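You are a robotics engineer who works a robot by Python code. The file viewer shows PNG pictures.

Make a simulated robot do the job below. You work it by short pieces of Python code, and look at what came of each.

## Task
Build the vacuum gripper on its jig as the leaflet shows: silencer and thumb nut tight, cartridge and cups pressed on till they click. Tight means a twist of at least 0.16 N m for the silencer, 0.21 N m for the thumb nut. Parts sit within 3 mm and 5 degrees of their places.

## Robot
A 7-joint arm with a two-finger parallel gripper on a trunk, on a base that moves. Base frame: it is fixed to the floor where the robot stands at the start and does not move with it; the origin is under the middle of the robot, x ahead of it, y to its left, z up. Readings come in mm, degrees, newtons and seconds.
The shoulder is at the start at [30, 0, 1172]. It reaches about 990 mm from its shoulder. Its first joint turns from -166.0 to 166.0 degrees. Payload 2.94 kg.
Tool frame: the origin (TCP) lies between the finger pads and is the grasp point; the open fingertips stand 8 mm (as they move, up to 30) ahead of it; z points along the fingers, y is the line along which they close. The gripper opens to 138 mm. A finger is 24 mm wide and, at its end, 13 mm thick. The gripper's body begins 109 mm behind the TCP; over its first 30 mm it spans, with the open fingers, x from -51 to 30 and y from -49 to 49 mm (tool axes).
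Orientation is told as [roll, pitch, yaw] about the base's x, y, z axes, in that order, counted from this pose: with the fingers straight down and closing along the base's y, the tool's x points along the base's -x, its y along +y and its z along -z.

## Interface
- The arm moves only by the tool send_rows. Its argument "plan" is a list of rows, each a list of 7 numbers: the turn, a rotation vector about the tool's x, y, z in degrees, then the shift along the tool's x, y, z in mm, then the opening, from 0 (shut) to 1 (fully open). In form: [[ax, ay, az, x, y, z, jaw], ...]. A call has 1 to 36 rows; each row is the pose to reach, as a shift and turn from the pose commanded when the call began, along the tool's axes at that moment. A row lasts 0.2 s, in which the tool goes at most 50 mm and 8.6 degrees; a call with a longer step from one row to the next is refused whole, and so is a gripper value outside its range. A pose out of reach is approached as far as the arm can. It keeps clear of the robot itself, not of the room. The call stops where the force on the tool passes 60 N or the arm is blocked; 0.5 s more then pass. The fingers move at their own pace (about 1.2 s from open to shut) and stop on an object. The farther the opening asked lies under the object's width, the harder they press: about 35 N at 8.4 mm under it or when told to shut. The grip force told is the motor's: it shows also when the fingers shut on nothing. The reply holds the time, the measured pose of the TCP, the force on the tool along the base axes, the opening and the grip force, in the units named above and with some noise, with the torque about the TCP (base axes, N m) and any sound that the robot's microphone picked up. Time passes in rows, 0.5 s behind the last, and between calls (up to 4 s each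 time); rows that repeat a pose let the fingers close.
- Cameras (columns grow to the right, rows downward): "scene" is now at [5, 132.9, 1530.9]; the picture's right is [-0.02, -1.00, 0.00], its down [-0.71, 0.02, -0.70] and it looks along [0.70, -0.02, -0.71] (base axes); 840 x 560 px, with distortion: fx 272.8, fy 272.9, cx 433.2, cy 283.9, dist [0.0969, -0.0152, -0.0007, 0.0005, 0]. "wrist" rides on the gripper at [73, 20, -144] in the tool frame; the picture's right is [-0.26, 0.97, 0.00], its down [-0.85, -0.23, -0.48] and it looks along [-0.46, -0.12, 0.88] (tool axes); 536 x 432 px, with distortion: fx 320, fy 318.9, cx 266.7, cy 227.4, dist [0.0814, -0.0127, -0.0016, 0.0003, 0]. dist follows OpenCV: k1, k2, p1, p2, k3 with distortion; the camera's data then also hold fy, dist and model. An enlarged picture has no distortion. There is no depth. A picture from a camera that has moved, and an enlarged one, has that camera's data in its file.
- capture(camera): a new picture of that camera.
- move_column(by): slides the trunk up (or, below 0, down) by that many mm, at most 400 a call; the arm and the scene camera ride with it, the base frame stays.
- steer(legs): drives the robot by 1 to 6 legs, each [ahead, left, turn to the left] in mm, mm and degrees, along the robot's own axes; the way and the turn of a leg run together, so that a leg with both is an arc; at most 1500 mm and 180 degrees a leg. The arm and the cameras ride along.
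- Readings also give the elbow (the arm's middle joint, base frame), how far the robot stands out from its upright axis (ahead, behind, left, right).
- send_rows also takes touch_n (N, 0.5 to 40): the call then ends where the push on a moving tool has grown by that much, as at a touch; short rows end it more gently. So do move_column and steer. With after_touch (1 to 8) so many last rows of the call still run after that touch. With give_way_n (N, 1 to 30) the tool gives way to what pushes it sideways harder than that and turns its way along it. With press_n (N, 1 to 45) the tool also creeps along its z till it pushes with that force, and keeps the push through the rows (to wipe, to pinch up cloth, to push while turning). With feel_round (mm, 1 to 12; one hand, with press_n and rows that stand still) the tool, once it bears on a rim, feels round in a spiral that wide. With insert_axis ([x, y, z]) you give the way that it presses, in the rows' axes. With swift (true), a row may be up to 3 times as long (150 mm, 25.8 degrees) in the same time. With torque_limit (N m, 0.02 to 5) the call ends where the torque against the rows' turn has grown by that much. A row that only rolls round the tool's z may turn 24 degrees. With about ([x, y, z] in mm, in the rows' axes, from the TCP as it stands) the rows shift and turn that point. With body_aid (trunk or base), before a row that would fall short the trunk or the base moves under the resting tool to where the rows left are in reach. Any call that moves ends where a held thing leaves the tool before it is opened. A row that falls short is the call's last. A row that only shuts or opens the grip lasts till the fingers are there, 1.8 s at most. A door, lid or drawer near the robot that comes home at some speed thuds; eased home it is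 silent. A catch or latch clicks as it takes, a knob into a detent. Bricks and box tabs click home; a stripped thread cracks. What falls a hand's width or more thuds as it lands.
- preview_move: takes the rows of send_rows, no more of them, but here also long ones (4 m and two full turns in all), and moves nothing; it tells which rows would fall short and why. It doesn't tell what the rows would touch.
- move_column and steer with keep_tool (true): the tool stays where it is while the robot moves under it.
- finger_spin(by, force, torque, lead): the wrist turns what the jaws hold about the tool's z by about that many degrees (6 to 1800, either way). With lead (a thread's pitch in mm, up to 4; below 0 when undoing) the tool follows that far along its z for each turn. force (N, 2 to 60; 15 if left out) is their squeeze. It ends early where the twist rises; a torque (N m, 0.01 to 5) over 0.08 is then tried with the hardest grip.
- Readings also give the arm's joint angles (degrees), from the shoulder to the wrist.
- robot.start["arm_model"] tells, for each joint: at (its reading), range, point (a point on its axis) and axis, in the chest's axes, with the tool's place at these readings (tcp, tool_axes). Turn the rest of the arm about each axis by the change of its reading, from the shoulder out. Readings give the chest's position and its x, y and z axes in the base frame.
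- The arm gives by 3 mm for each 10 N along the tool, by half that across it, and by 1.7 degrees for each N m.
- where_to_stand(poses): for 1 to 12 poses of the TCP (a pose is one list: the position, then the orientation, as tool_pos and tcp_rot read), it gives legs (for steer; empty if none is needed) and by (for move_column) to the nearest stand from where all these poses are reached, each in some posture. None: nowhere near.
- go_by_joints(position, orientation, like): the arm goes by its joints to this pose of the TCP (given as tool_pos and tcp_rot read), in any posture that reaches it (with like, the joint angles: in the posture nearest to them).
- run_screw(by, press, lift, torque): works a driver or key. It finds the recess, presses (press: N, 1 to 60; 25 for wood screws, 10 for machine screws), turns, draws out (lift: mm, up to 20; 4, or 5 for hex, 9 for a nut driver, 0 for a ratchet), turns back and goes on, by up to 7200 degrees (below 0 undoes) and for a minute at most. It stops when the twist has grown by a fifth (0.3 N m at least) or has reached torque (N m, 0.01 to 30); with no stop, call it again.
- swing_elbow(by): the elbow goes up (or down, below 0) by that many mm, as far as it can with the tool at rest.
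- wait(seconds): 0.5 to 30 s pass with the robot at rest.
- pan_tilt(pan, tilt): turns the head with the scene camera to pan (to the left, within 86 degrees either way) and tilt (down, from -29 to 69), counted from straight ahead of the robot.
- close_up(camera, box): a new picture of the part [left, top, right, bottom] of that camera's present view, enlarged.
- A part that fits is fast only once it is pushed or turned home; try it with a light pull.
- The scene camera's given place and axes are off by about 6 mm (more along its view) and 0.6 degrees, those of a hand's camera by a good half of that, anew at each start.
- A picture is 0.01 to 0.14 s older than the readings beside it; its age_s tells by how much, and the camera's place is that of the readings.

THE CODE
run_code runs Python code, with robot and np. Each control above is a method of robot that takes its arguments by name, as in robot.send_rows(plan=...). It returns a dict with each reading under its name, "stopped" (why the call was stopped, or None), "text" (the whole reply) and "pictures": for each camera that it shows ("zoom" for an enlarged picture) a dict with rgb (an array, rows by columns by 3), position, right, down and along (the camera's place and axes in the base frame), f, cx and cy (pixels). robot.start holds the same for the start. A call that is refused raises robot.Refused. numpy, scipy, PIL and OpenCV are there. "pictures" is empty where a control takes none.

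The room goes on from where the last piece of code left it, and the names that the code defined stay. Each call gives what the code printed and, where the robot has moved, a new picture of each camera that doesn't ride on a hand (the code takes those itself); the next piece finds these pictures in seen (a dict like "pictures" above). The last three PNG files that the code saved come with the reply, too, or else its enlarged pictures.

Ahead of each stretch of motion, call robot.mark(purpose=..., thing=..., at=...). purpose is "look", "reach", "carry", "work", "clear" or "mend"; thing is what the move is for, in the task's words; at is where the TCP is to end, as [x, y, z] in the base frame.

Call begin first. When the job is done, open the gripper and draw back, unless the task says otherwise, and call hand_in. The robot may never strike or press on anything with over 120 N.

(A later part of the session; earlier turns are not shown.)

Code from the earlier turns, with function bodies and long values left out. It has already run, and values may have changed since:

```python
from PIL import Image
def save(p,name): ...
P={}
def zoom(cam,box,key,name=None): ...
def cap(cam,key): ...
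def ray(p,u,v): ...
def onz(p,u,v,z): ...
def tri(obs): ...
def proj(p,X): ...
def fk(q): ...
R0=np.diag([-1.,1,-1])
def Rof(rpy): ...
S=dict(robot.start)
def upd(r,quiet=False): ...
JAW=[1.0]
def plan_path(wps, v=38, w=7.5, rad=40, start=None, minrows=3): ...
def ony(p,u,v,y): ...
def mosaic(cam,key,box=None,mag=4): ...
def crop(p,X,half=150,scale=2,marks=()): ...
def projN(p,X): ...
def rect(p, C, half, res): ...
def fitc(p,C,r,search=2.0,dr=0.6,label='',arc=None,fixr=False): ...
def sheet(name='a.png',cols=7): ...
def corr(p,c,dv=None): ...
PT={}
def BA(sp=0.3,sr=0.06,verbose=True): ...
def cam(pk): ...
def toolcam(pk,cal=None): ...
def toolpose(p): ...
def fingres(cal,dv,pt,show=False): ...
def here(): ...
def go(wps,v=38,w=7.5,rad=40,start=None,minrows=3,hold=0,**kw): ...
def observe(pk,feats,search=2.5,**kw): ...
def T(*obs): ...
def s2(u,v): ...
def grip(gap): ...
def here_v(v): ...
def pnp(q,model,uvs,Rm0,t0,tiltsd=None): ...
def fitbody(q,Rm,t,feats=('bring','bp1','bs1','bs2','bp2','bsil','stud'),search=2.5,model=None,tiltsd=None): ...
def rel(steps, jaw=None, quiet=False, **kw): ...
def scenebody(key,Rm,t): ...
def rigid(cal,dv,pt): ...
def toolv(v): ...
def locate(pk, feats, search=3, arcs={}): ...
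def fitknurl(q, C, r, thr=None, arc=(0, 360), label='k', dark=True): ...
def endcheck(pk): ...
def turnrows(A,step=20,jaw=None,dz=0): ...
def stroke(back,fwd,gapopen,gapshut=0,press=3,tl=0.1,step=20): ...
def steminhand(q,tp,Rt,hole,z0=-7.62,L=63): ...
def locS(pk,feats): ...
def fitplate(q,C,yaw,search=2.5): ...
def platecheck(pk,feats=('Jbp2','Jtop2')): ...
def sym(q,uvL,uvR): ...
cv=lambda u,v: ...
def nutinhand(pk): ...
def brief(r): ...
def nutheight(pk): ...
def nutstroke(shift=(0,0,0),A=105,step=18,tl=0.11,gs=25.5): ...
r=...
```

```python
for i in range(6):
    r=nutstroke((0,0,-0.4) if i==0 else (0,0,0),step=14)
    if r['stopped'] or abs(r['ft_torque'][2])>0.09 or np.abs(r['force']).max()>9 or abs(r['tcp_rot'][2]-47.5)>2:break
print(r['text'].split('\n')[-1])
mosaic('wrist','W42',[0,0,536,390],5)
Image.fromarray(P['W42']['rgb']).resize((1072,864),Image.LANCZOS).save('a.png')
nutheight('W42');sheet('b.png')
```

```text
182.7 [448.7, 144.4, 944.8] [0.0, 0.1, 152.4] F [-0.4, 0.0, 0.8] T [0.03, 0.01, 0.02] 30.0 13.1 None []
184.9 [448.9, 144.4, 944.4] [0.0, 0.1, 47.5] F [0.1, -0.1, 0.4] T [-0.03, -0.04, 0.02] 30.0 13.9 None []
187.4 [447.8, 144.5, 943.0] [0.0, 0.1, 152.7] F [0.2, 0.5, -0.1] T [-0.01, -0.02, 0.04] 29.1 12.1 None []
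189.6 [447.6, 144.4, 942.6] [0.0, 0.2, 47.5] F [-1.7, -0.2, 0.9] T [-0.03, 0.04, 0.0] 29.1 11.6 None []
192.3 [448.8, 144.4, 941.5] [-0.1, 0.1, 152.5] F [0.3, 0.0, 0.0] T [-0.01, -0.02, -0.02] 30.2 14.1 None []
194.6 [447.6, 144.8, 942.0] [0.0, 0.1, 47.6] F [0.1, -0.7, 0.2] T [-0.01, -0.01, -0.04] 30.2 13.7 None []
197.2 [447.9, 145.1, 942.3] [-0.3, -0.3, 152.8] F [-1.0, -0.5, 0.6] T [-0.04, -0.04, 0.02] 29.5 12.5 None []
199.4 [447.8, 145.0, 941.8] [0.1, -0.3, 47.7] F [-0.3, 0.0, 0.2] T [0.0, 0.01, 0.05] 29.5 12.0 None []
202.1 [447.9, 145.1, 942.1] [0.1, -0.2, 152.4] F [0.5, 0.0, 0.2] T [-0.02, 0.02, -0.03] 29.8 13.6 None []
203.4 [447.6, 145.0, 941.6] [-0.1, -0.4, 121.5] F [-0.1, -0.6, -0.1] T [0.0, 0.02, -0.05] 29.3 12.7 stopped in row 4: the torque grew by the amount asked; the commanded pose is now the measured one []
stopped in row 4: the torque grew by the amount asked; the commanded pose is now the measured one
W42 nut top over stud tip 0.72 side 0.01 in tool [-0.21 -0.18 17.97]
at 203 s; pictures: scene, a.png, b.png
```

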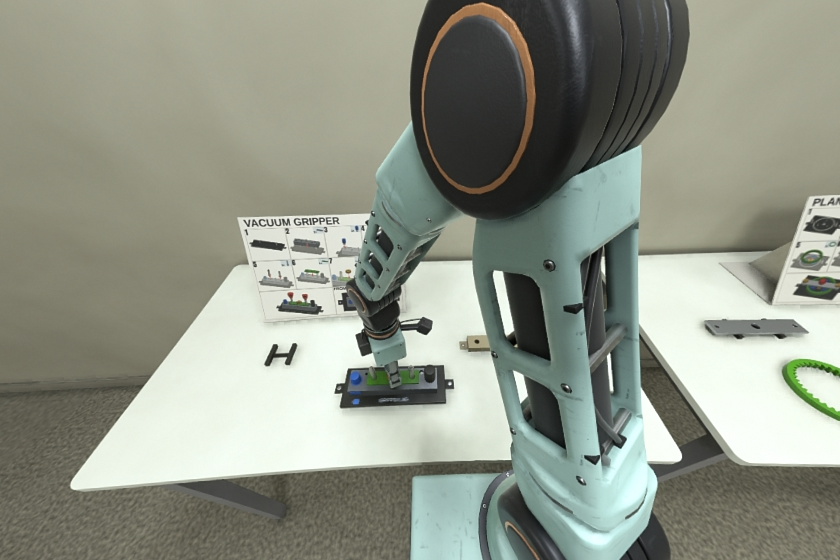

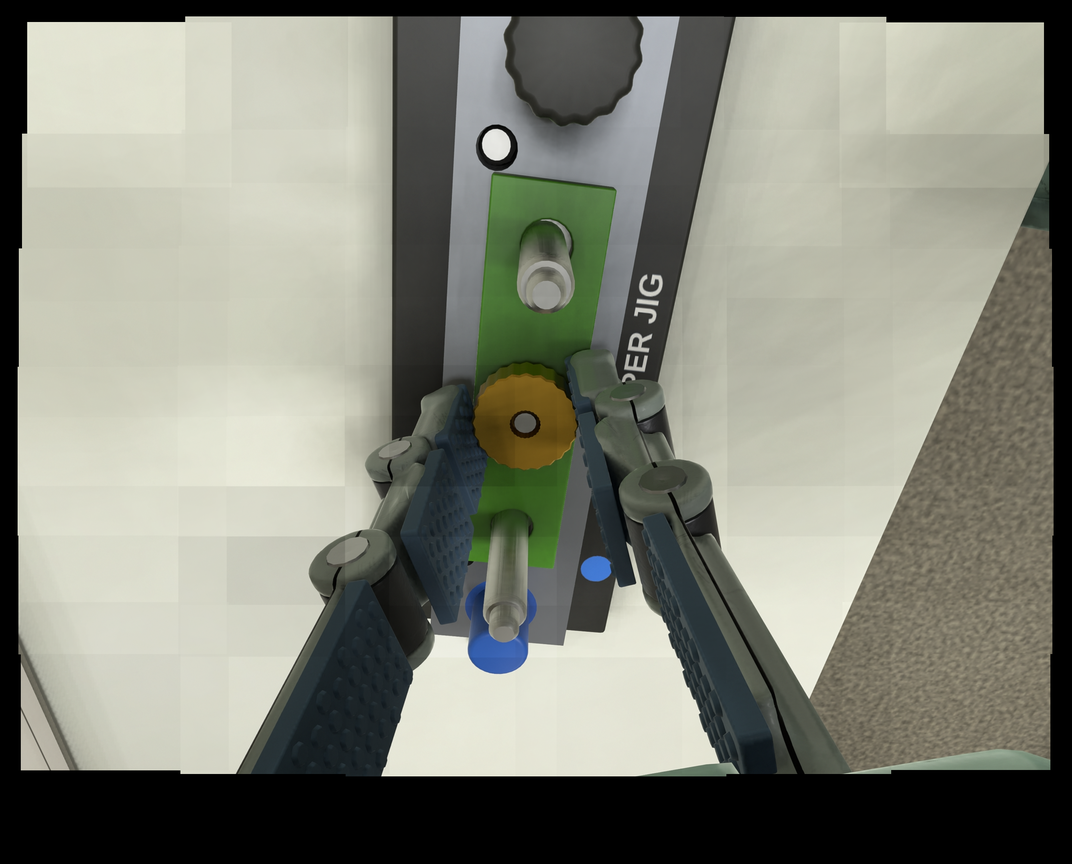

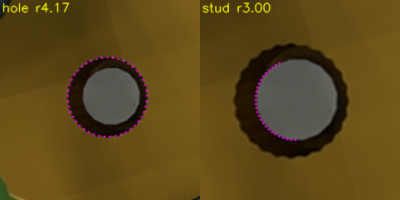

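```python
brief(upd(robot.send_rows(plan=[[0,0,0,0,0,0,0]]),True));JAW[0]=0
rows=[[0,0,0.6*(i+1),0,0,0,0] for i in range(10)]
brief(upd(robot.send_rows(plan=rows,torque_limit=0.27),True))
```

```text
204.0 [447.6, 145.0, 941.6] [-0.1, -0.4, 121.5] F [0.0, -0.1, -0.6] T [-0.03, 0.04, 0.0] 29.3 33.0 None []
206.2 [447.5, 145.0, 941.5] [-0.1, -0.4, 116.1] F [-0.4, 0.7, 0.3] T [-0.03, 0.07, 0.11] 29.3 33.2 None []
at 206 s; pictures: scene
```

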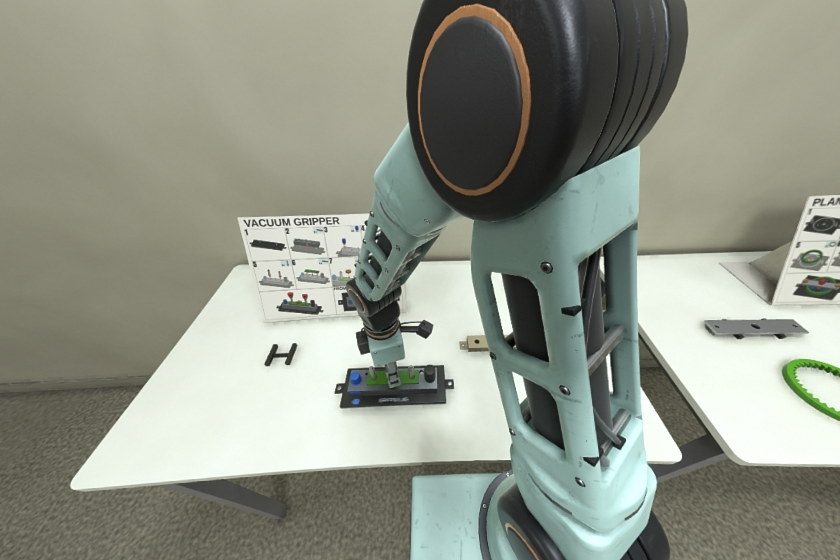

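```python
mosaic('wrist','W43',[190,130,340,280],5)
rows=[[0,0,1.0*(i+1),0,0,0,0] for i in range(30)]
brief(upd(robot.send_rows(plan=rows,torque_limit=0.2),True))
mosaic('wrist','W44',[190,130,340,280],5)
ims=[crop(toolcam(k),[0,0,18],170,1.5)[0] for k in('W42','W43','W44')];Image.fromarray(np.hstack(ims)).save('a.png')
```

```text
212.9 [447.6, 145.3, 941.1] [0.2, -0.2, 86.0] F [1.6, 0.2, -0.8] T [0.04, 0.02, 0.12] 28.8 31.0 None []
at 213 s; pictures: scene, a.png
```

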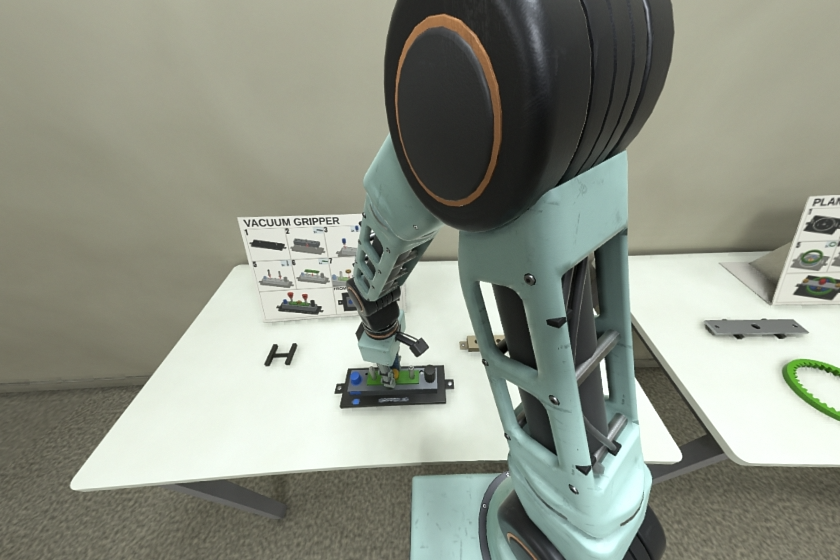

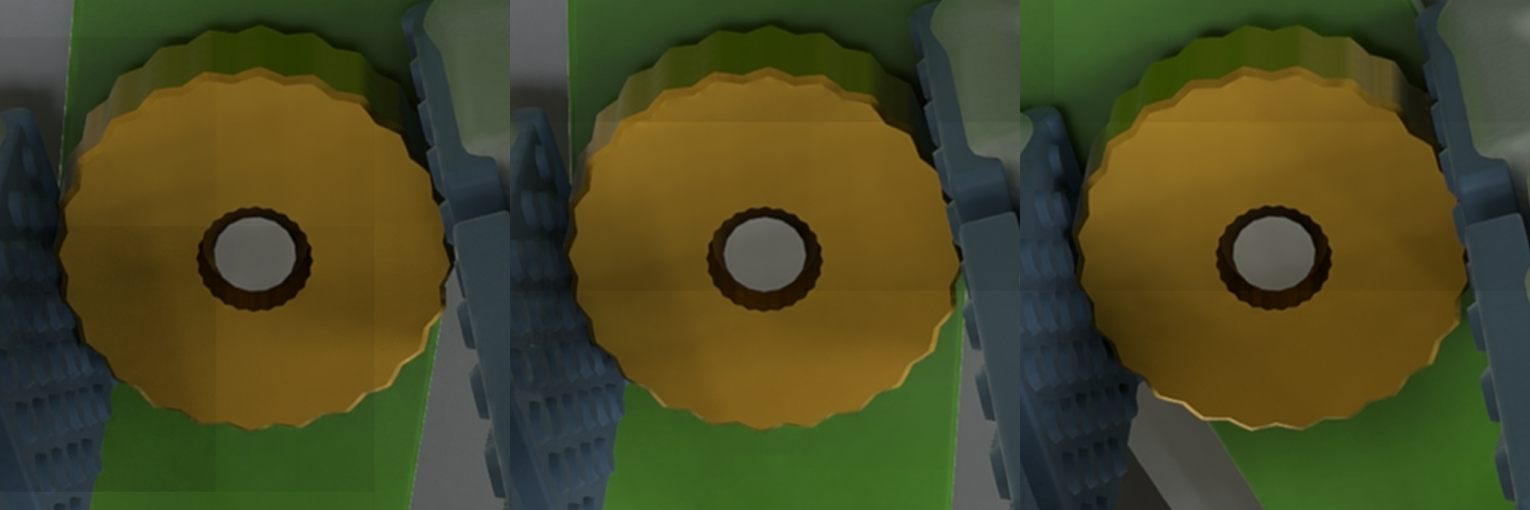

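```python
r=upd(robot.wait(seconds=0.5),True);brief(r)
base=max(0,r['ft_torque'][2]);tl=round(max(0.2,0.30-base),3);print(tl)
rows=[[0,0,1.0*(i+1),0,0,0,0] for i in range(36)]
brief(upd(robot.send_rows(plan=rows,torque_limit=tl),True))
mosaic('wrist','W45',[190,130,340,280],5)
ims=[crop(toolcam(k),[0,0,18],170,1.5)[0] for k in('W44','W45')];Image.fromarray(np.hstack(ims)).save('a.png')
```

```text
213.4 [447.6, 145.3, 941.1] [0.2, -0.2, 85.9] F [2.7, -0.4, -0.7] T [0.0, -0.01, 0.14] 28.8 31.3 None []
0.2
217.2 [447.7, 145.4, 941.2] [0.2, -0.3, 78.1] F [0.5, -0.3, 0.5] T [-0.07, 0.04, -0.09] 29.1 31.3 stopped in row 9: the torque grew by the amount asked; the commanded pose is now the measured one []
at 217 s; pictures: scene, a.png
```

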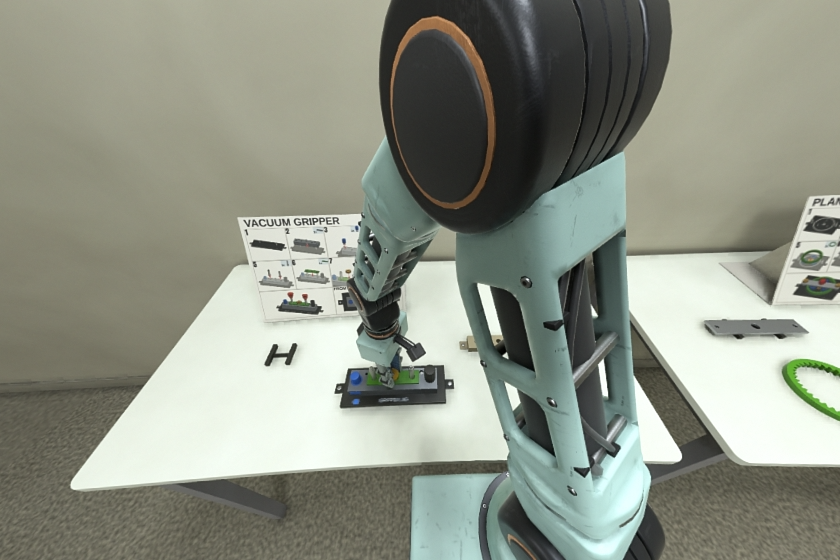

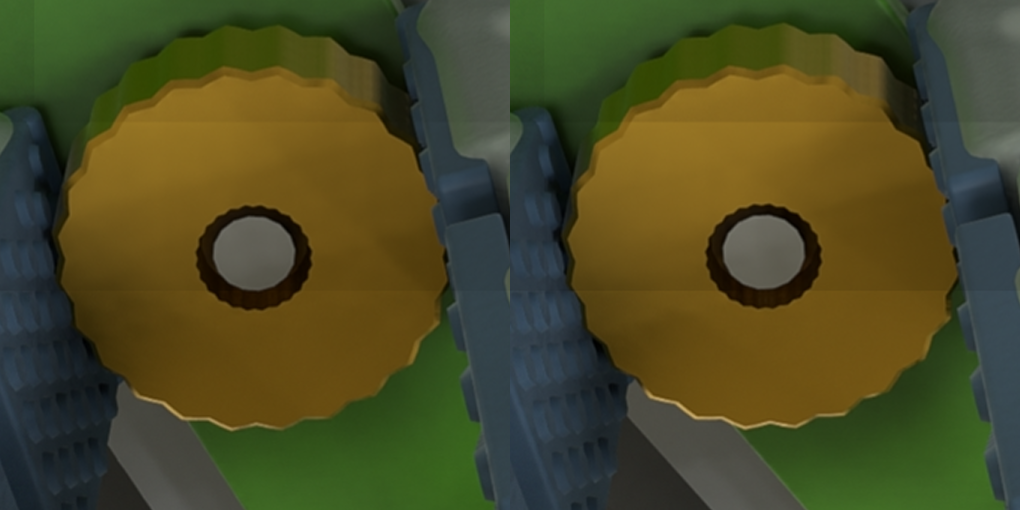

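```python
robot.mark(purpose='clear',thing='thumb nut',at=[449,144,1005])
grip(42)
mosaic('wrist','W46',[60,0,460,390],5)
tp,te,Rt=locate('W46',['Jstud','Jbp2'],arcs={'Jbp2':[(-120,60)]})
for f in('Jtop1','Jtop2'):
    C=fitc(cam('W46'),PT[f],2.8,1.5,0.2,f)[0];print(f,C-PT[f],C-PT['Jbs'+f[-1]])
Image.fromarray(P['W46']['rgb'][:1950,300:2300]).resize((800,780),Image.LANCZOS).save('c.png')
c1=PT['cup1'];print(c1,PT['cup2'])
robot.mark(purpose='reach',thing='cup',at=[float(c1[0]),float(c1[1]),900])
go([([tp[0],tp[1],1008],82,44),([c1[0],c1[1],990],90,58),([c1[0],c1[1],938],90,58)],rad=[22,26],start=(tp,te*[.5,.5,1]))
mosaic('wrist','W47',[170,100,370,300],5)
a,o=crop(cam('W47'),c1,200,2)
b_,o2=crop(cam('s_cups'),c1-[0,0,14],100,4);print(o,o2);Image.fromarray(np.hstack([a,b_])).save('a.png');sheet('b.png')
```

```text
clock: 218.5 | tool_pos: [448.2, 145.2, 938.4] | tcp_rot: [0.2, -0.3, 78.1] | force: [-0.3, 0.3, -0.1] | mean force: [0.0, -0.08, -0.18] | ft_torque: [-0.01, 0.0, 0.01] | finger_gap: 42.1 | grasp_force: 0.1 | joint angles: [-38.1, 20.0, -0.1, 130.2, 0.8, 29.7, -30.7] | joints allow a turn about the tool's z of: [260.0, -200.0]
W46 dv [ 0.43 -1.35 -1.46 -0.06 -0.04  0.09] max res (sd) 1.1
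tool [449.6  144.47 939.43] [ 0.2  -0.28 78.23]
Jtop1 [0.25 0.14 0.  ] [ 0.63 -0.32 58.9 ]
Jtop2 [-0.03  0.03  0.  ] [ 0.17 -0.28 58.9 ]
[ 848.45 -172.47  889.39] [ 870.06 -334.31  889.39]
clock: 222.8 | tool_pos: [846.1, -172.5, 935.7] | tcp_rot: [-0.1, 0.0, 90.3] | force: [0.3, 1.0, 0.1] | ft_torque: [-0.02, -0.05, -0.02] | finger_gap: 58.4 | grasp_force: 0.1 | joint angles: [11.3, 55.6, -6.1, 63.7, 5.8, 61.0, -97.7] | joints allow a turn about the tool's z of: [290.0, -100.0]
cam-tool [ 847.96 -172.42  936.51] [-0.15 -0.12 90.2 ]
(1113, 760) (98, 212)
at 223 s; pictures: scene, c.png, a.png, b.png
```

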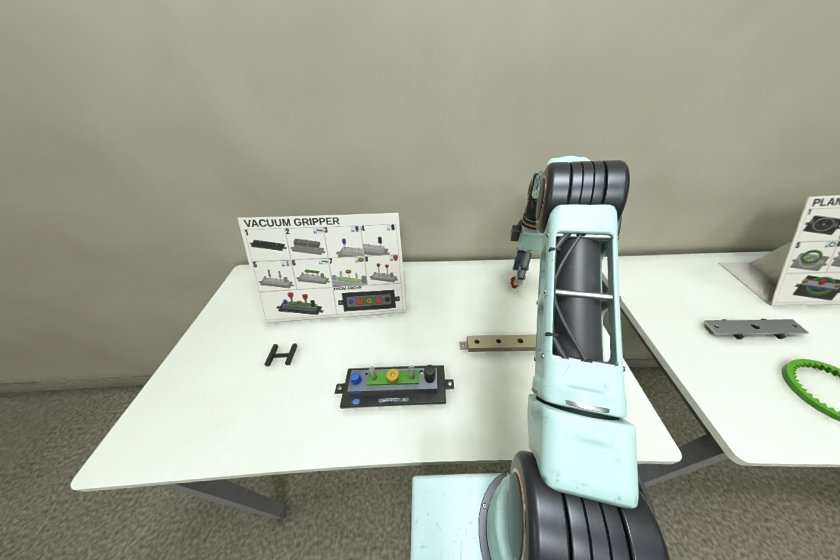

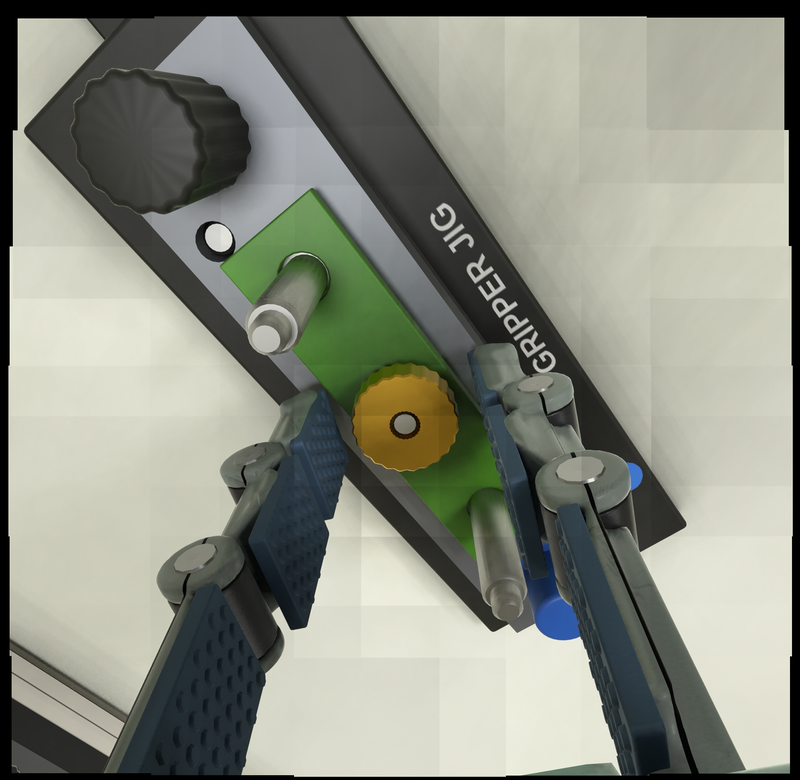

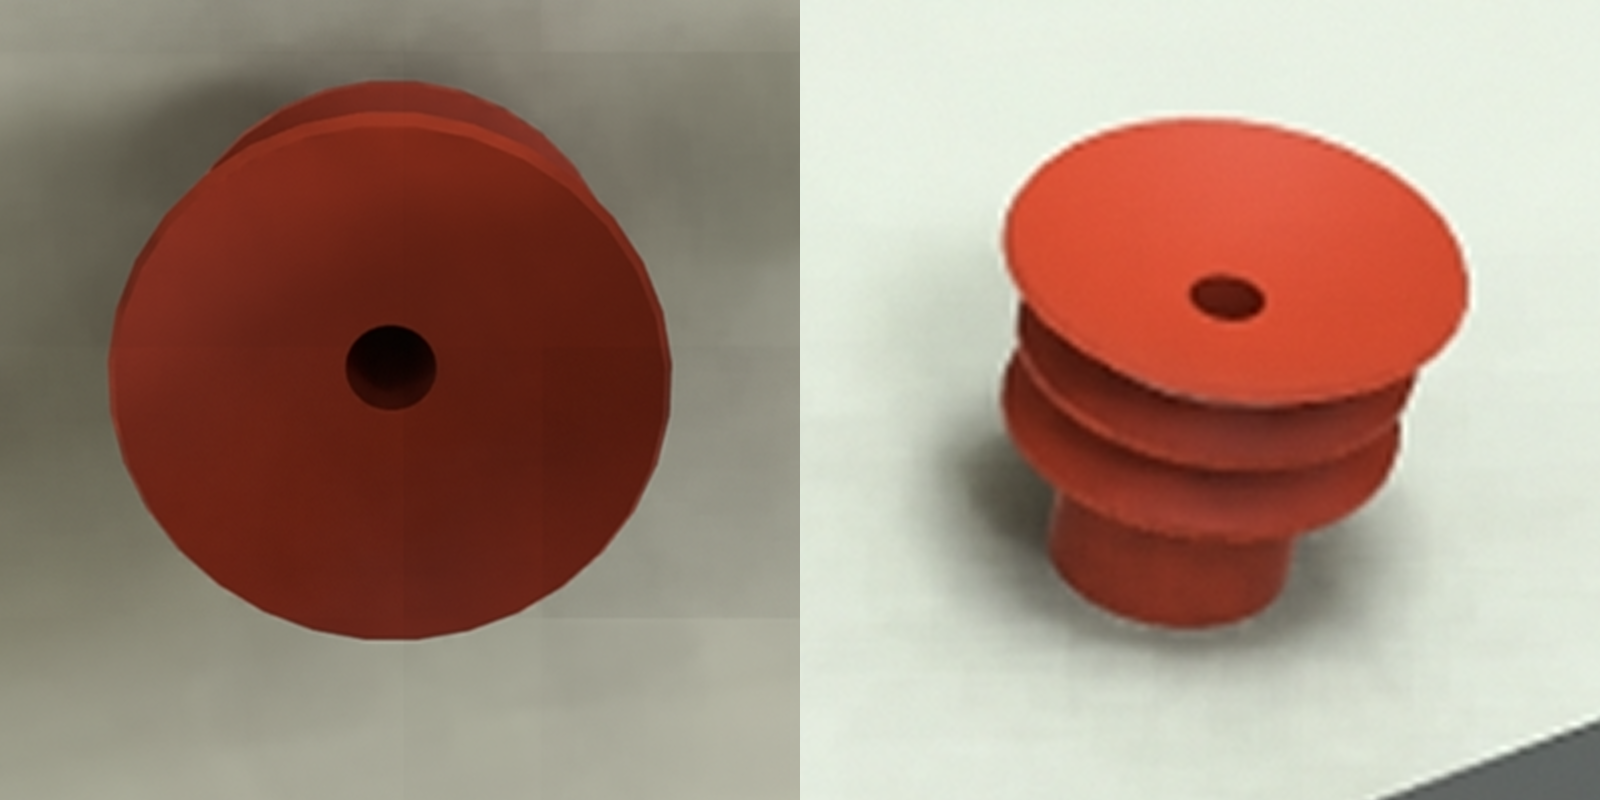

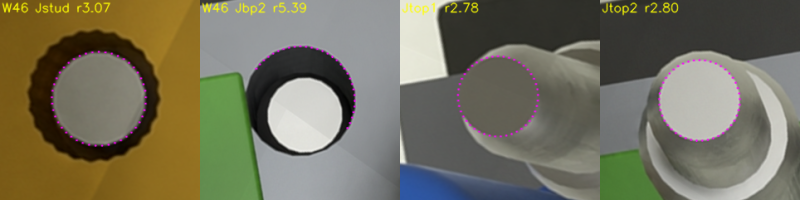

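```python
q=cam('W47');tp,te,Rt=toolv('W47')
A=fitc(q,c1,17.8,3,0.4,'lip',arc=[(-20,170)]);B=fitc(q,A[0]-[0,0,5],2.95,2,0.2,'hole');Cc=fitc(q,A[0]-[0,0,17],15.3,2,0.6,'ridge',arc=[(215,295)])
print(A,B,Cc,tp,sep='\n')
def zfor(q,X,axis):
    o=q['position'];d=X-o;t=((axis-o)[:2]@d[:2])/(d[:2]@d[:2]);return (o+t*d)[2]
print(zfor(q,B[0],A[0])-A[0][2],zfor(q,Cc[0],A[0])-A[0][2])
HZ=A[0][2]-zfor(q,B[0],A[0])
go([([A[0][0],A[0][1],897],90.2,52)],v=16,start=(tp,te*[.5,.5,1]))
grip(0)
mosaic('wrist','W48',[170,110,370,310],5)
def cupinhand(pk,z0):
    q=toolcam(pk);q2=dict(q);q2.update({k:R0@q[k] for k in('position','right','down','along')})
    A=fitc(q2,[0,0,-z0],17.8,3,0.4,'lip',arc=[(-70,45)]);A2=fitc(q2,A[0],17.8,1,0.4,'lip2',arc=[(-70,45),(130,230)]);B=fitc(q2,A[0]-[0,0,HZ],2.95,2,0.2,'hole');C=fitc(q2,A[0]-[0,0,17],15.3,2.5,0,'ridge',arc=[(135,205)],fixr=True)
    print('lip',R0@A[0],round(A[1],2),R0@A2[0],round(A2[1],2),'hole',R0@B[0],round(B[1],2),'ridge',R0@C[0]);return R0@A2[0],R0@B[0],R0@C[0]
print(fitc(q,A[0]-[0,0,17],15.3,2,0,'ridge',arc=[(225,295)],fixr=True)[0]-A[0],fitc(q,A[0],17.8,1,0.4,'lip2',arc=[(20,135),(220,320)]))
z0=here()[0][2]-889.4;cupinhand('W48',z0);sheet('b.png',5)
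a,o=crop(toolcam('W48'),[0,0,12],300,1.5);Image.fromarray(a).save('a.png')
```

```text
(array([ 848.92, -173.5 ,  889.39]), np.float64(17.766217144117636), np.float64(0.0199051534798147))
(array([ 849.09, -172.95,  884.39]), np.float64(2.926981694681441), np.float64(0.004652647194609208))
(array([ 848.89, -173.3 ,  872.39]), np.float64(15.10180185730044), np.float64(0.014467676250702707))
[ 847.96 -172.42  936.51]
-3.546371740288805 -16.503672143727158
clock: 224.3 | tool_pos: [847.7, -172.1, 896.0] | tcp_rot: [0.0, 0.0, 90.3] | force: [-0.5, -0.2, 0.3] | ft_torque: [0.0, -0.03, -0.02] | finger_gap: 50.7 | grasp_force: 0.0 | joint angles: [11.6, 59.2, -5.6, 63.4, 5.8, 57.6, -97.6] | joints allow a turn about the tool's z of: [290.0, -100.0]
cam-tool [ 849.3  -171.41  897.14] [-0.05 -0.1  90.14]
clock: 225.1 | tool_pos: [847.7, -172.1, 896.1] | tcp_rot: [0.0, 0.0, 90.3] | force: [1.1, 0.1, -0.2] | mean force: [-0.17, -0.11, 0.07] | ft_torque: [0.0, -0.01, -0.02] | finger_gap: 33.1 | grasp_force: 35.4 | joint angles: [11.6, 59.2, -5.6, 63.4, 5.8, 57.6, -97.6] | joints allow a turn about the tool's z of: [290.0, -100.0]
[  0.02   0.41 -17.  ] (array([ 848.91, -173.59,  889.39]), np.float64(17.844205205344686), np.float64(0.02681356047726036))
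lip [ 1.22 -0.17  7.84] 17.64 [ 1.56 -0.08  7.84] 17.94 hole [ 1.44 -0.07 11.39] 2.92 ridge [ 1.02 -0.02 24.84]
at 225 s; pictures: scene, b.png, a.png
```

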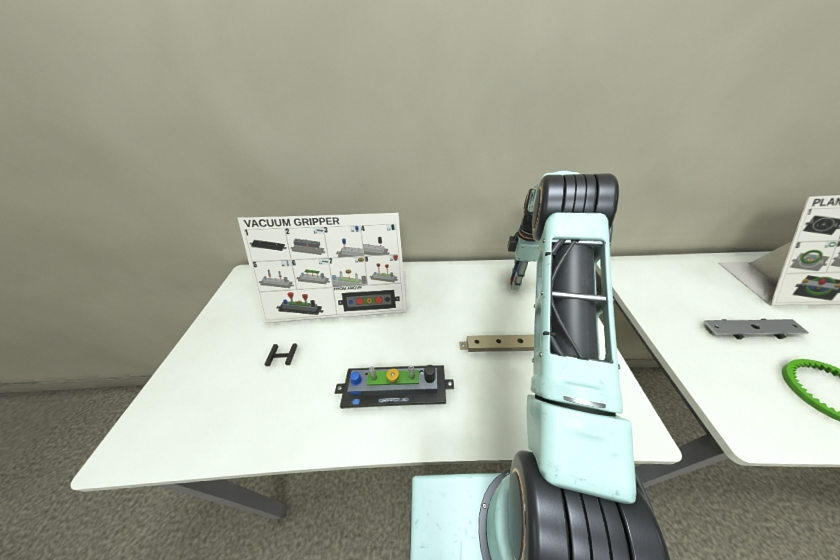

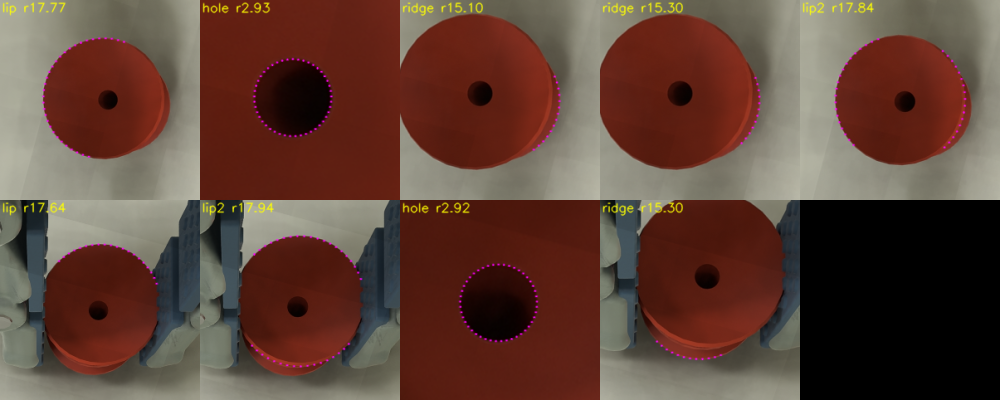

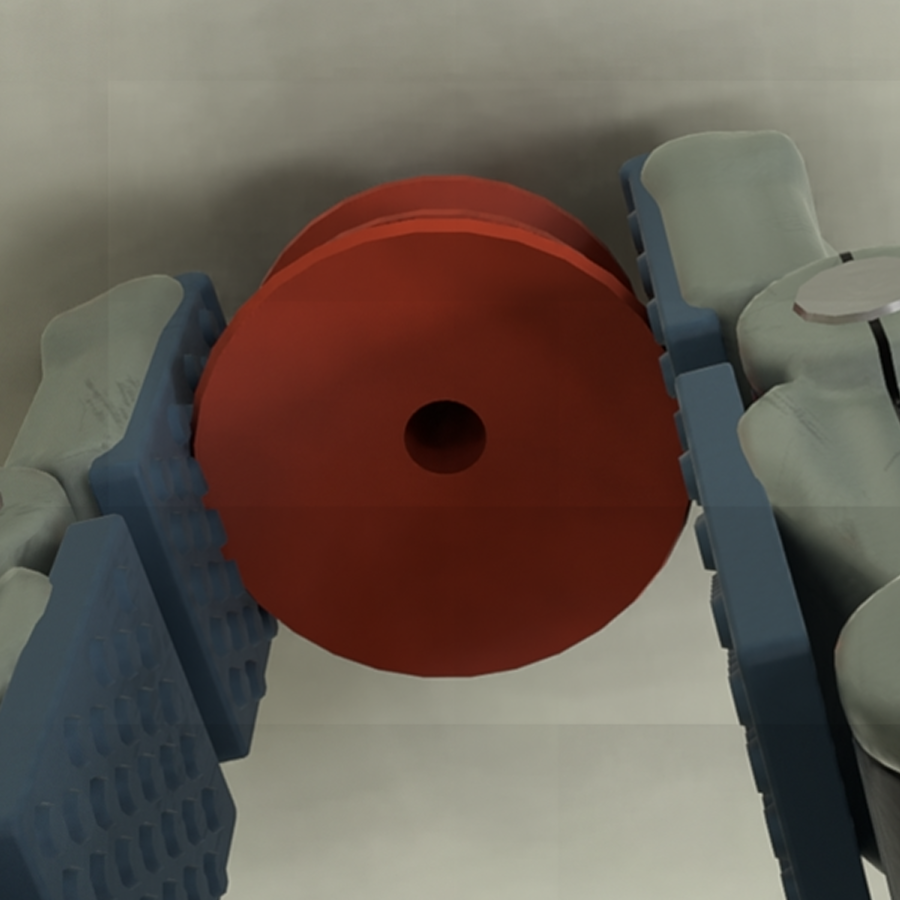

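```python
h=PT['Jtop1'];cb=np.array([1.4,-0.05,37.1]);t0,e0=here()
g=h-Rof([0,0,95])@cb
robot.mark(purpose='carry',thing='cup',at=[float(g[0]),float(g[1]),float(g[2]-8)])
go([([t0[0],t0[1],950],90.2,None),([640,-10,1030],93,None),([g[0],g[1],1032],95,None),([g[0],g[1],1006.5],95,None)],rad=[26,90,13],start=(t0,e0*[.5,.5,1]))
mosaic('wrist','W49',[110,0,400,330],5)
Image.fromarray(P['W49']['rgb'][:1650,550:2000]).resize((870,990),Image.LANCZOS).save('a.png')
cupinhand('W49',z0)
tp,te,Rt=locate('W49',['Jstud','Jtop2']);e=h-(tp+Rt@cb);print(e);sheet('b.png',6)
```

```text
clock: 229.3 | tool_pos: [439.8, 188.1, 1008.9] | tcp_rot: [0.4, 0.0, 94.7] | force: [0.3, -0.4, -0.3] | ft_torque: [-0.03, -0.01, 0.01] | finger_gap: 33.1 | grasp_force: 34.7 | joint angles: [-35.7, 14.5, 8.4, 122.0, -2.6, 43.8, -38.9] | joints allow a turn about the tool's z of: [270.0, -190.0]
cam-tool [ 441.91  187.94 1009.5 ] [ 0.37 -0.02 94.67]
lip [ 1.26 -0.15  7.84] 17.66 [ 1.54 -0.06  7.84] 17.92 hole [ 1.45 -0.06 11.39] 2.91 ridge [ 1.12 -0.21 24.84]
W49 dv [-0.44 -0.88 -0.25 -0.05  0.05  0.04] max res (sd) 0.6
tool [ 441.29  186.94 1009.17] [ 0.42  0.03 94.72]
[  0.74   2.23 -13.3 ]
at 229 s; pictures: scene, a.png, b.png
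```

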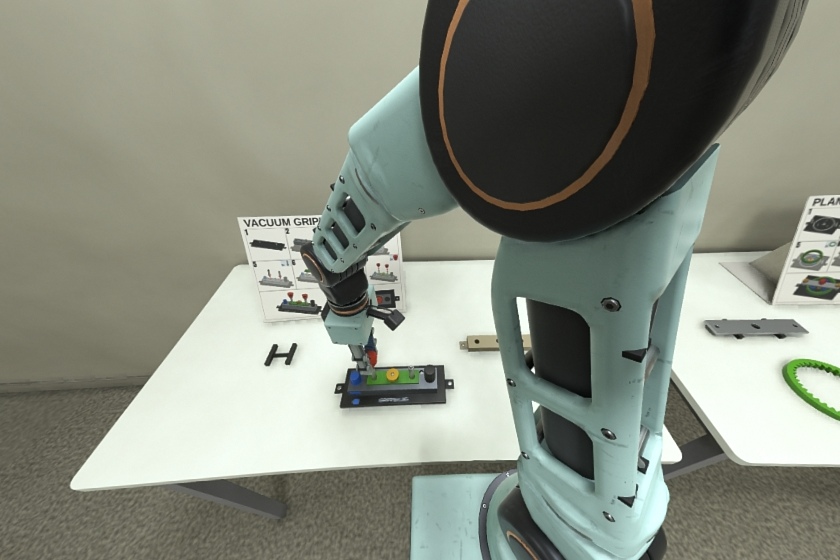

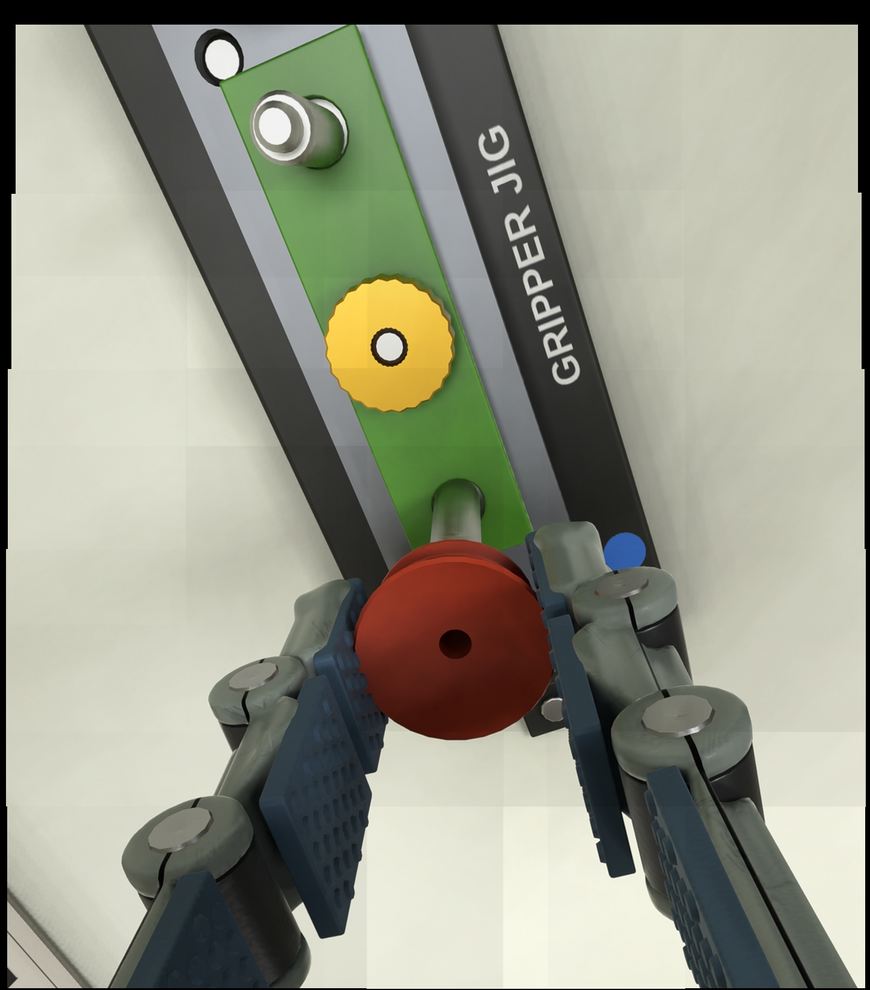

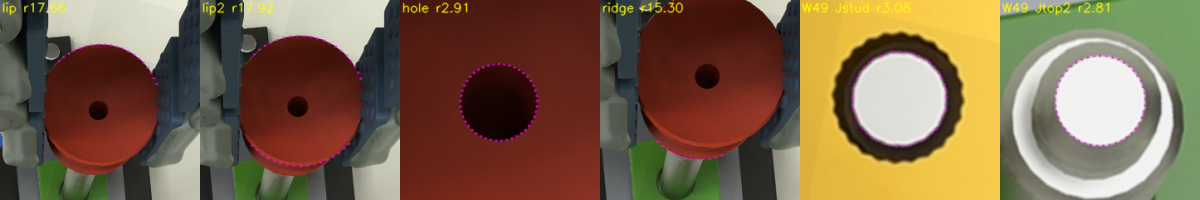

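```python
rel([[0.3,1.0,-3.5],[0.65,2.0,-8],[0.65,2.0,-10.5]])
mosaic('wrist','W50',[130,0,370,300],5)
tp,te,Rt=locate('W50',['Jstud','Jtop2']);e=h+[0.1,0.1,0]-(tp+Rt@cb);print(e);sheet('b.png',6)
```

```text
clock: 230.3 | tool_pos: [440.9, 189.8, 997.4] | tcp_rot: [0.4, 0.0, 94.8] | force: [-0.4, -0.3, 0.3] | ft_torque: [0.01, 0.03, -0.02] | finger_gap: 33.1 | grasp_force: 35.0 | joint angles: [-35.9, 16.1, 8.3, 122.3, -3.1, 42.0, -38.5] | joints allow a turn about the tool's z of: [270.0, -190.0]
cam-tool [442.03 190.22 998.7 ] [ 0.31 -0.   94.7 ]
W50 dv [ 0.58 -1.54 -0.91 -0.09  0.01  0.04] max res (sd) 0.9
tool [442.53 188.46 997.66] [ 0.33  0.09 94.74]
[-0.47  0.85 -1.8 ]
at 230 s; pictures: scene, b.png
```

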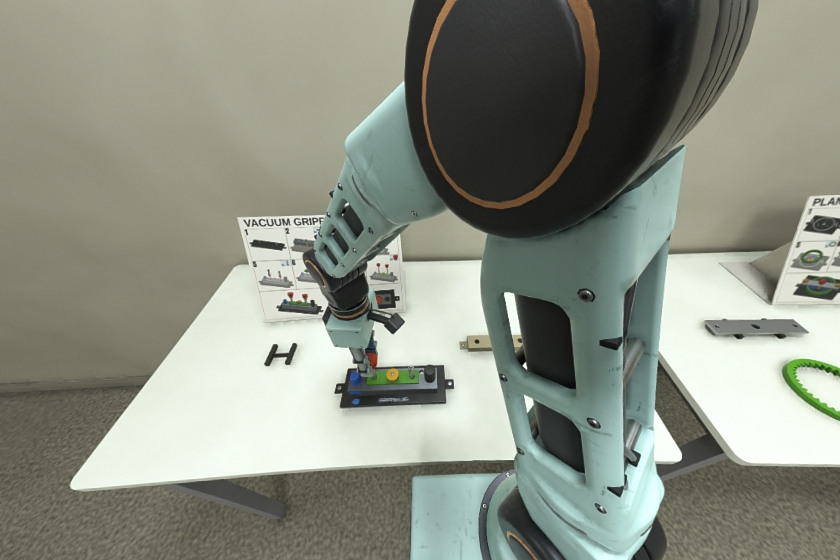

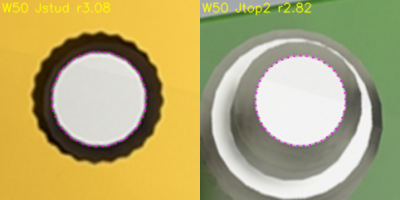

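```python
robot.mark(purpose='work',thing='cup',at=[442,189.2,987])
rel([[-0.45,0.75,0]]*6,press_n=4)
mosaic('wrist','W51',[130,0,370,300],5)
tp,te,Rt=locate('W51',['Jstud','Jtop2']);e=h+[0.1,0.1,0]-(tp+Rt@cb);print(e);cupinhand('W51',z0);sheet('b.png',6)
```

```text
clock: 231.8 | tool_pos: [440.7, 191.0, 990.3] | tcp_rot: [0.4, 0.0, 94.8] | force: [1.1, -0.9, 0.6] | mean force: [-0.02, -0.1, -0.32] | ft_torque: [0.0, 0.0, 0.0] | finger_gap: 33.1 | grasp_force: 34.9 | joint angles: [-36.1, 17.1, 8.3, 122.5, -3.3, 40.8, -38.1] | joints allow a turn about the tool's z of: [270.0, -190.0]
cam-tool [442.7  190.62 989.48] [ 0.42  0.06 94.68]
W51 dv [-0.26 -0.67  0.15 -0.03  0.03  0.02] max res (sd) 0.4
tool [442.33 189.9  989.59] [ 0.45  0.09 94.7 ]
[-0.2  -0.59  6.27]
lip [ 1.18 -0.21  7.84] 17.6 [ 1.53 -0.13  7.84] 17.91 hole [ 1.45 -0.06 11.39] 2.91 ridge [ 1.14 -0.26 24.84]
at 232 s; pictures: scene, b.png
```

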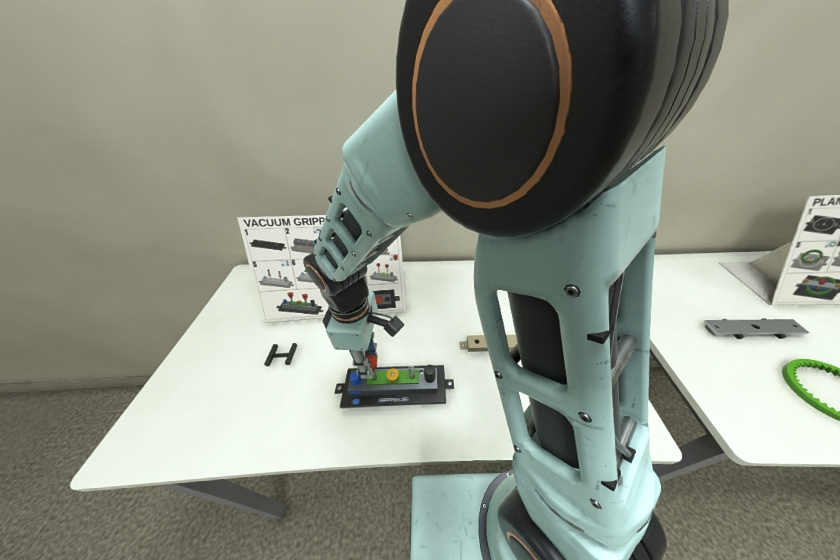

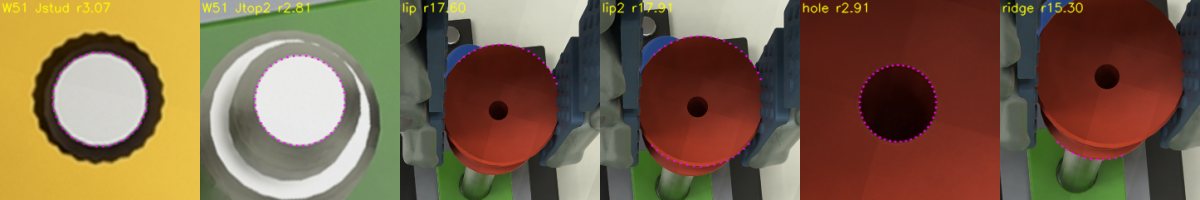

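```python
r=rel([[0,-0.3,0]]*6,press_n=20)
cupinhand('W51',z0) if False else None
mosaic('wrist','W52',[130,0,370,300],5)
tp,te,Rt=locate('W52',['Jstud','Jtop2']);e=h+[0.1,0.1,0]-(tp+Rt@cb);print(e);cupinhand('W52',z0);sheet('b.png',6)
```

```text
clock: 233.2 | tool_pos: [440.6, 190.3, 988.8] | tcp_rot: [0.3, -0.1, 94.8] | force: [-0.9, -1.2, 20.6] | mean force: [-1.5, -1.64, 19.21] | ft_torque: [-0.08, 0.07, 0.02] | finger_gap: 33.1 | grasp_force: 34.4 | joint angles: [-36.1, 17.4, 8.3, 122.5, -3.5, 40.4, -38.0] | joints allow a turn about the tool's z of: [270.0, -190.0] | heard: snap
cam-tool [442.   189.97 988.81] [ 0.17 -0.06 94.67]
W52 dv [ 0.27 -0.48 -0.11 -0.04  0.02  0.04] max res (sd) 0.6
tool [442.16 189.41 988.65] [ 0.2  -0.02 94.71]
[-0.18 -0.19  7.22]
lip [ 1.17 -0.21  7.84] 17.6 [ 1.53 -0.11  7.84] 17.91 hole [ 1.44 -0.06 11.39] 2.91 ridge [ 1.14 -0.24 24.84]
at 233 s; pictures: scene, b.png
```

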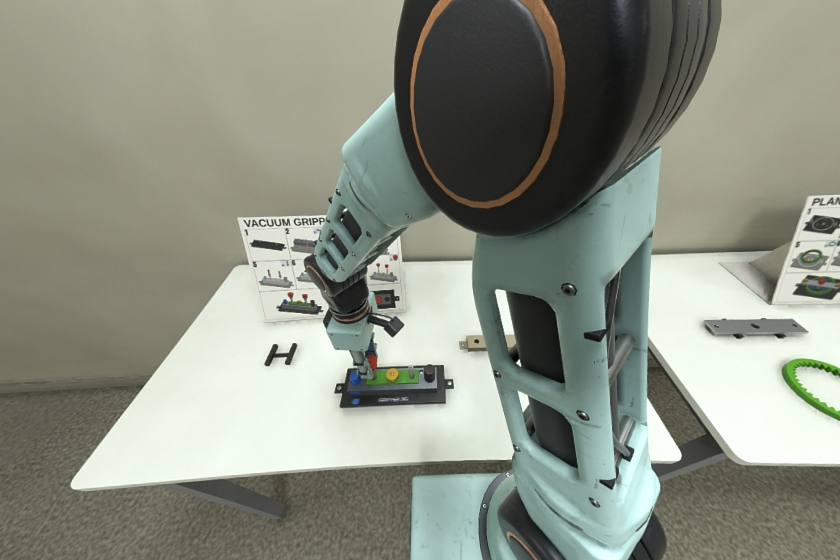

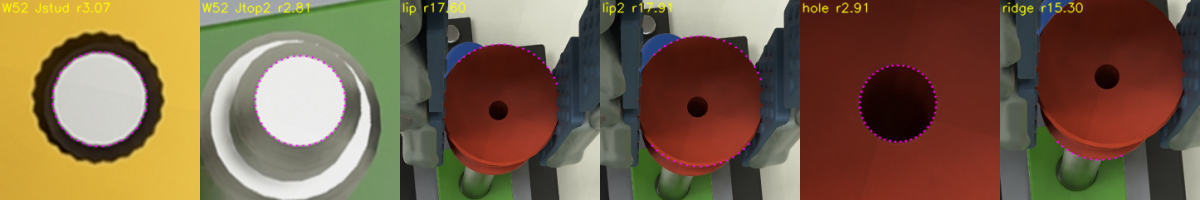

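```python
r=rel([[0,0,3],[0,0,6.5],[0,0,8.6],[0,0,8.6],[0,0,8.6]])
```

```text
clock: 234.3 | tool_pos: [440.6, 190.3, 988.8] | tcp_rot: [0.3, -0.1, 94.8] | force: [-0.6, -0.5, -2.8] | mean force: [-0.28, 0.74, -2.92] | ft_torque: [0.06, -0.08, 0.04] | finger_gap: 33.1 | grasp_force: 34.8 | joint angles: [-36.0, 17.1, 8.3, 122.7, -3.4, 40.4, -38.1] | joints allow a turn about the tool's z of: [270.0, -190.0]
cam-tool [442.05 189.95 988.89] [ 0.23 -0.05 94.67]
at 234 s; pictures: scene
```

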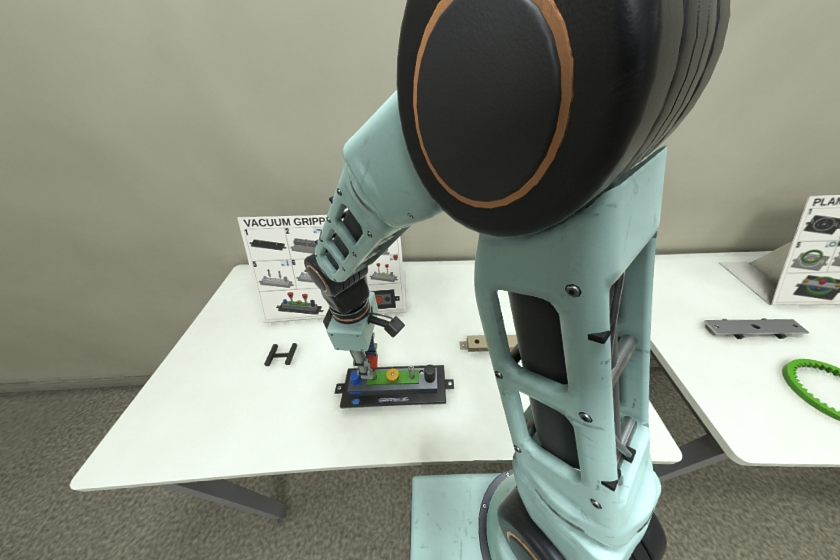

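```python
robot.mark(purpose='clear',thing='cup',at=[442,189.4,1030])
grip(52)
c2=PT['cup2'];t0=np.array([442.2,189.4,989.8])
robot.mark(purpose='reach',thing='cup',at=[float(c2[0]),float(c2[1]),897])
go([([t0[0],t0[1],1038],94.7,55),([c2[0]-20,c2[1]+25,1000],90,56),([c2[0],c2[1],965],90,56),([c2[0],c2[1],936],90,56)],rad=[18,50,14],start=(t0,[0.2,-0.05,94.75]))
mosaic('wrist','W53',[170,100,370,300],5)
q=cam('W53');tp,te,Rt=toolv('W53')
A=fitc(q,c2,17.8,4,0.4,'lip',arc=[(-20,170)]);B=fitc(q,A[0]-[0,0,HZ],2.92,2,0.2,'hole');print(A,B,tp,sep='\n');sheet('b.png')
a,o=crop(q,c2,300,1.2);Image.fromarray(a).save('a.png')
```

```text
clock: 235.1 | tool_pos: [440.4, 190.1, 991.3] | tcp_rot: [0.2, -0.2, 94.8] | force: [-0.2, 0.8, 0.7] | mean force: [-0.11, 0.21, -0.9] | ft_torque: [0.01, 0.02, 0.0] | finger_gap: 52.1 | grasp_force: 0.2 | joint angles: [-36.0, 16.9, 8.4, 122.8, -3.4, 40.5, -38.1] | joints allow a turn about the tool's z of: [270.0, -190.0]
clock: 239.9 | tool_pos: [872.2, -332.0, 935.9] | tcp_rot: [0.0, -0.2, 90.4] | force: [0.1, -0.5, -0.9] | ft_torque: [0.0, -0.02, 0.0] | finger_gap: 55.2 | grasp_force: 0.1 | joint angles: [25.7, 68.9, -5.9, 36.8, 5.9, 74.6, -109.7] | joints allow a turn about the tool's z of: [290.0, -70.0]
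cam-tool [ 873.92 -332.1   935.71] [-0.02 -0.16 90.3 ]
(array([ 871.  , -335.77,  889.39]), np.float64(17.752591913375507), np.float64(0.01960481474893106))
(array([ 870.99, -335.76,  885.84]), np.float64(2.90191467846799), np.float64(0.00482837112273019))
[ 873.92 -332.1   935.71]
at 240 s; pictures: scene, b.png, a.png
```

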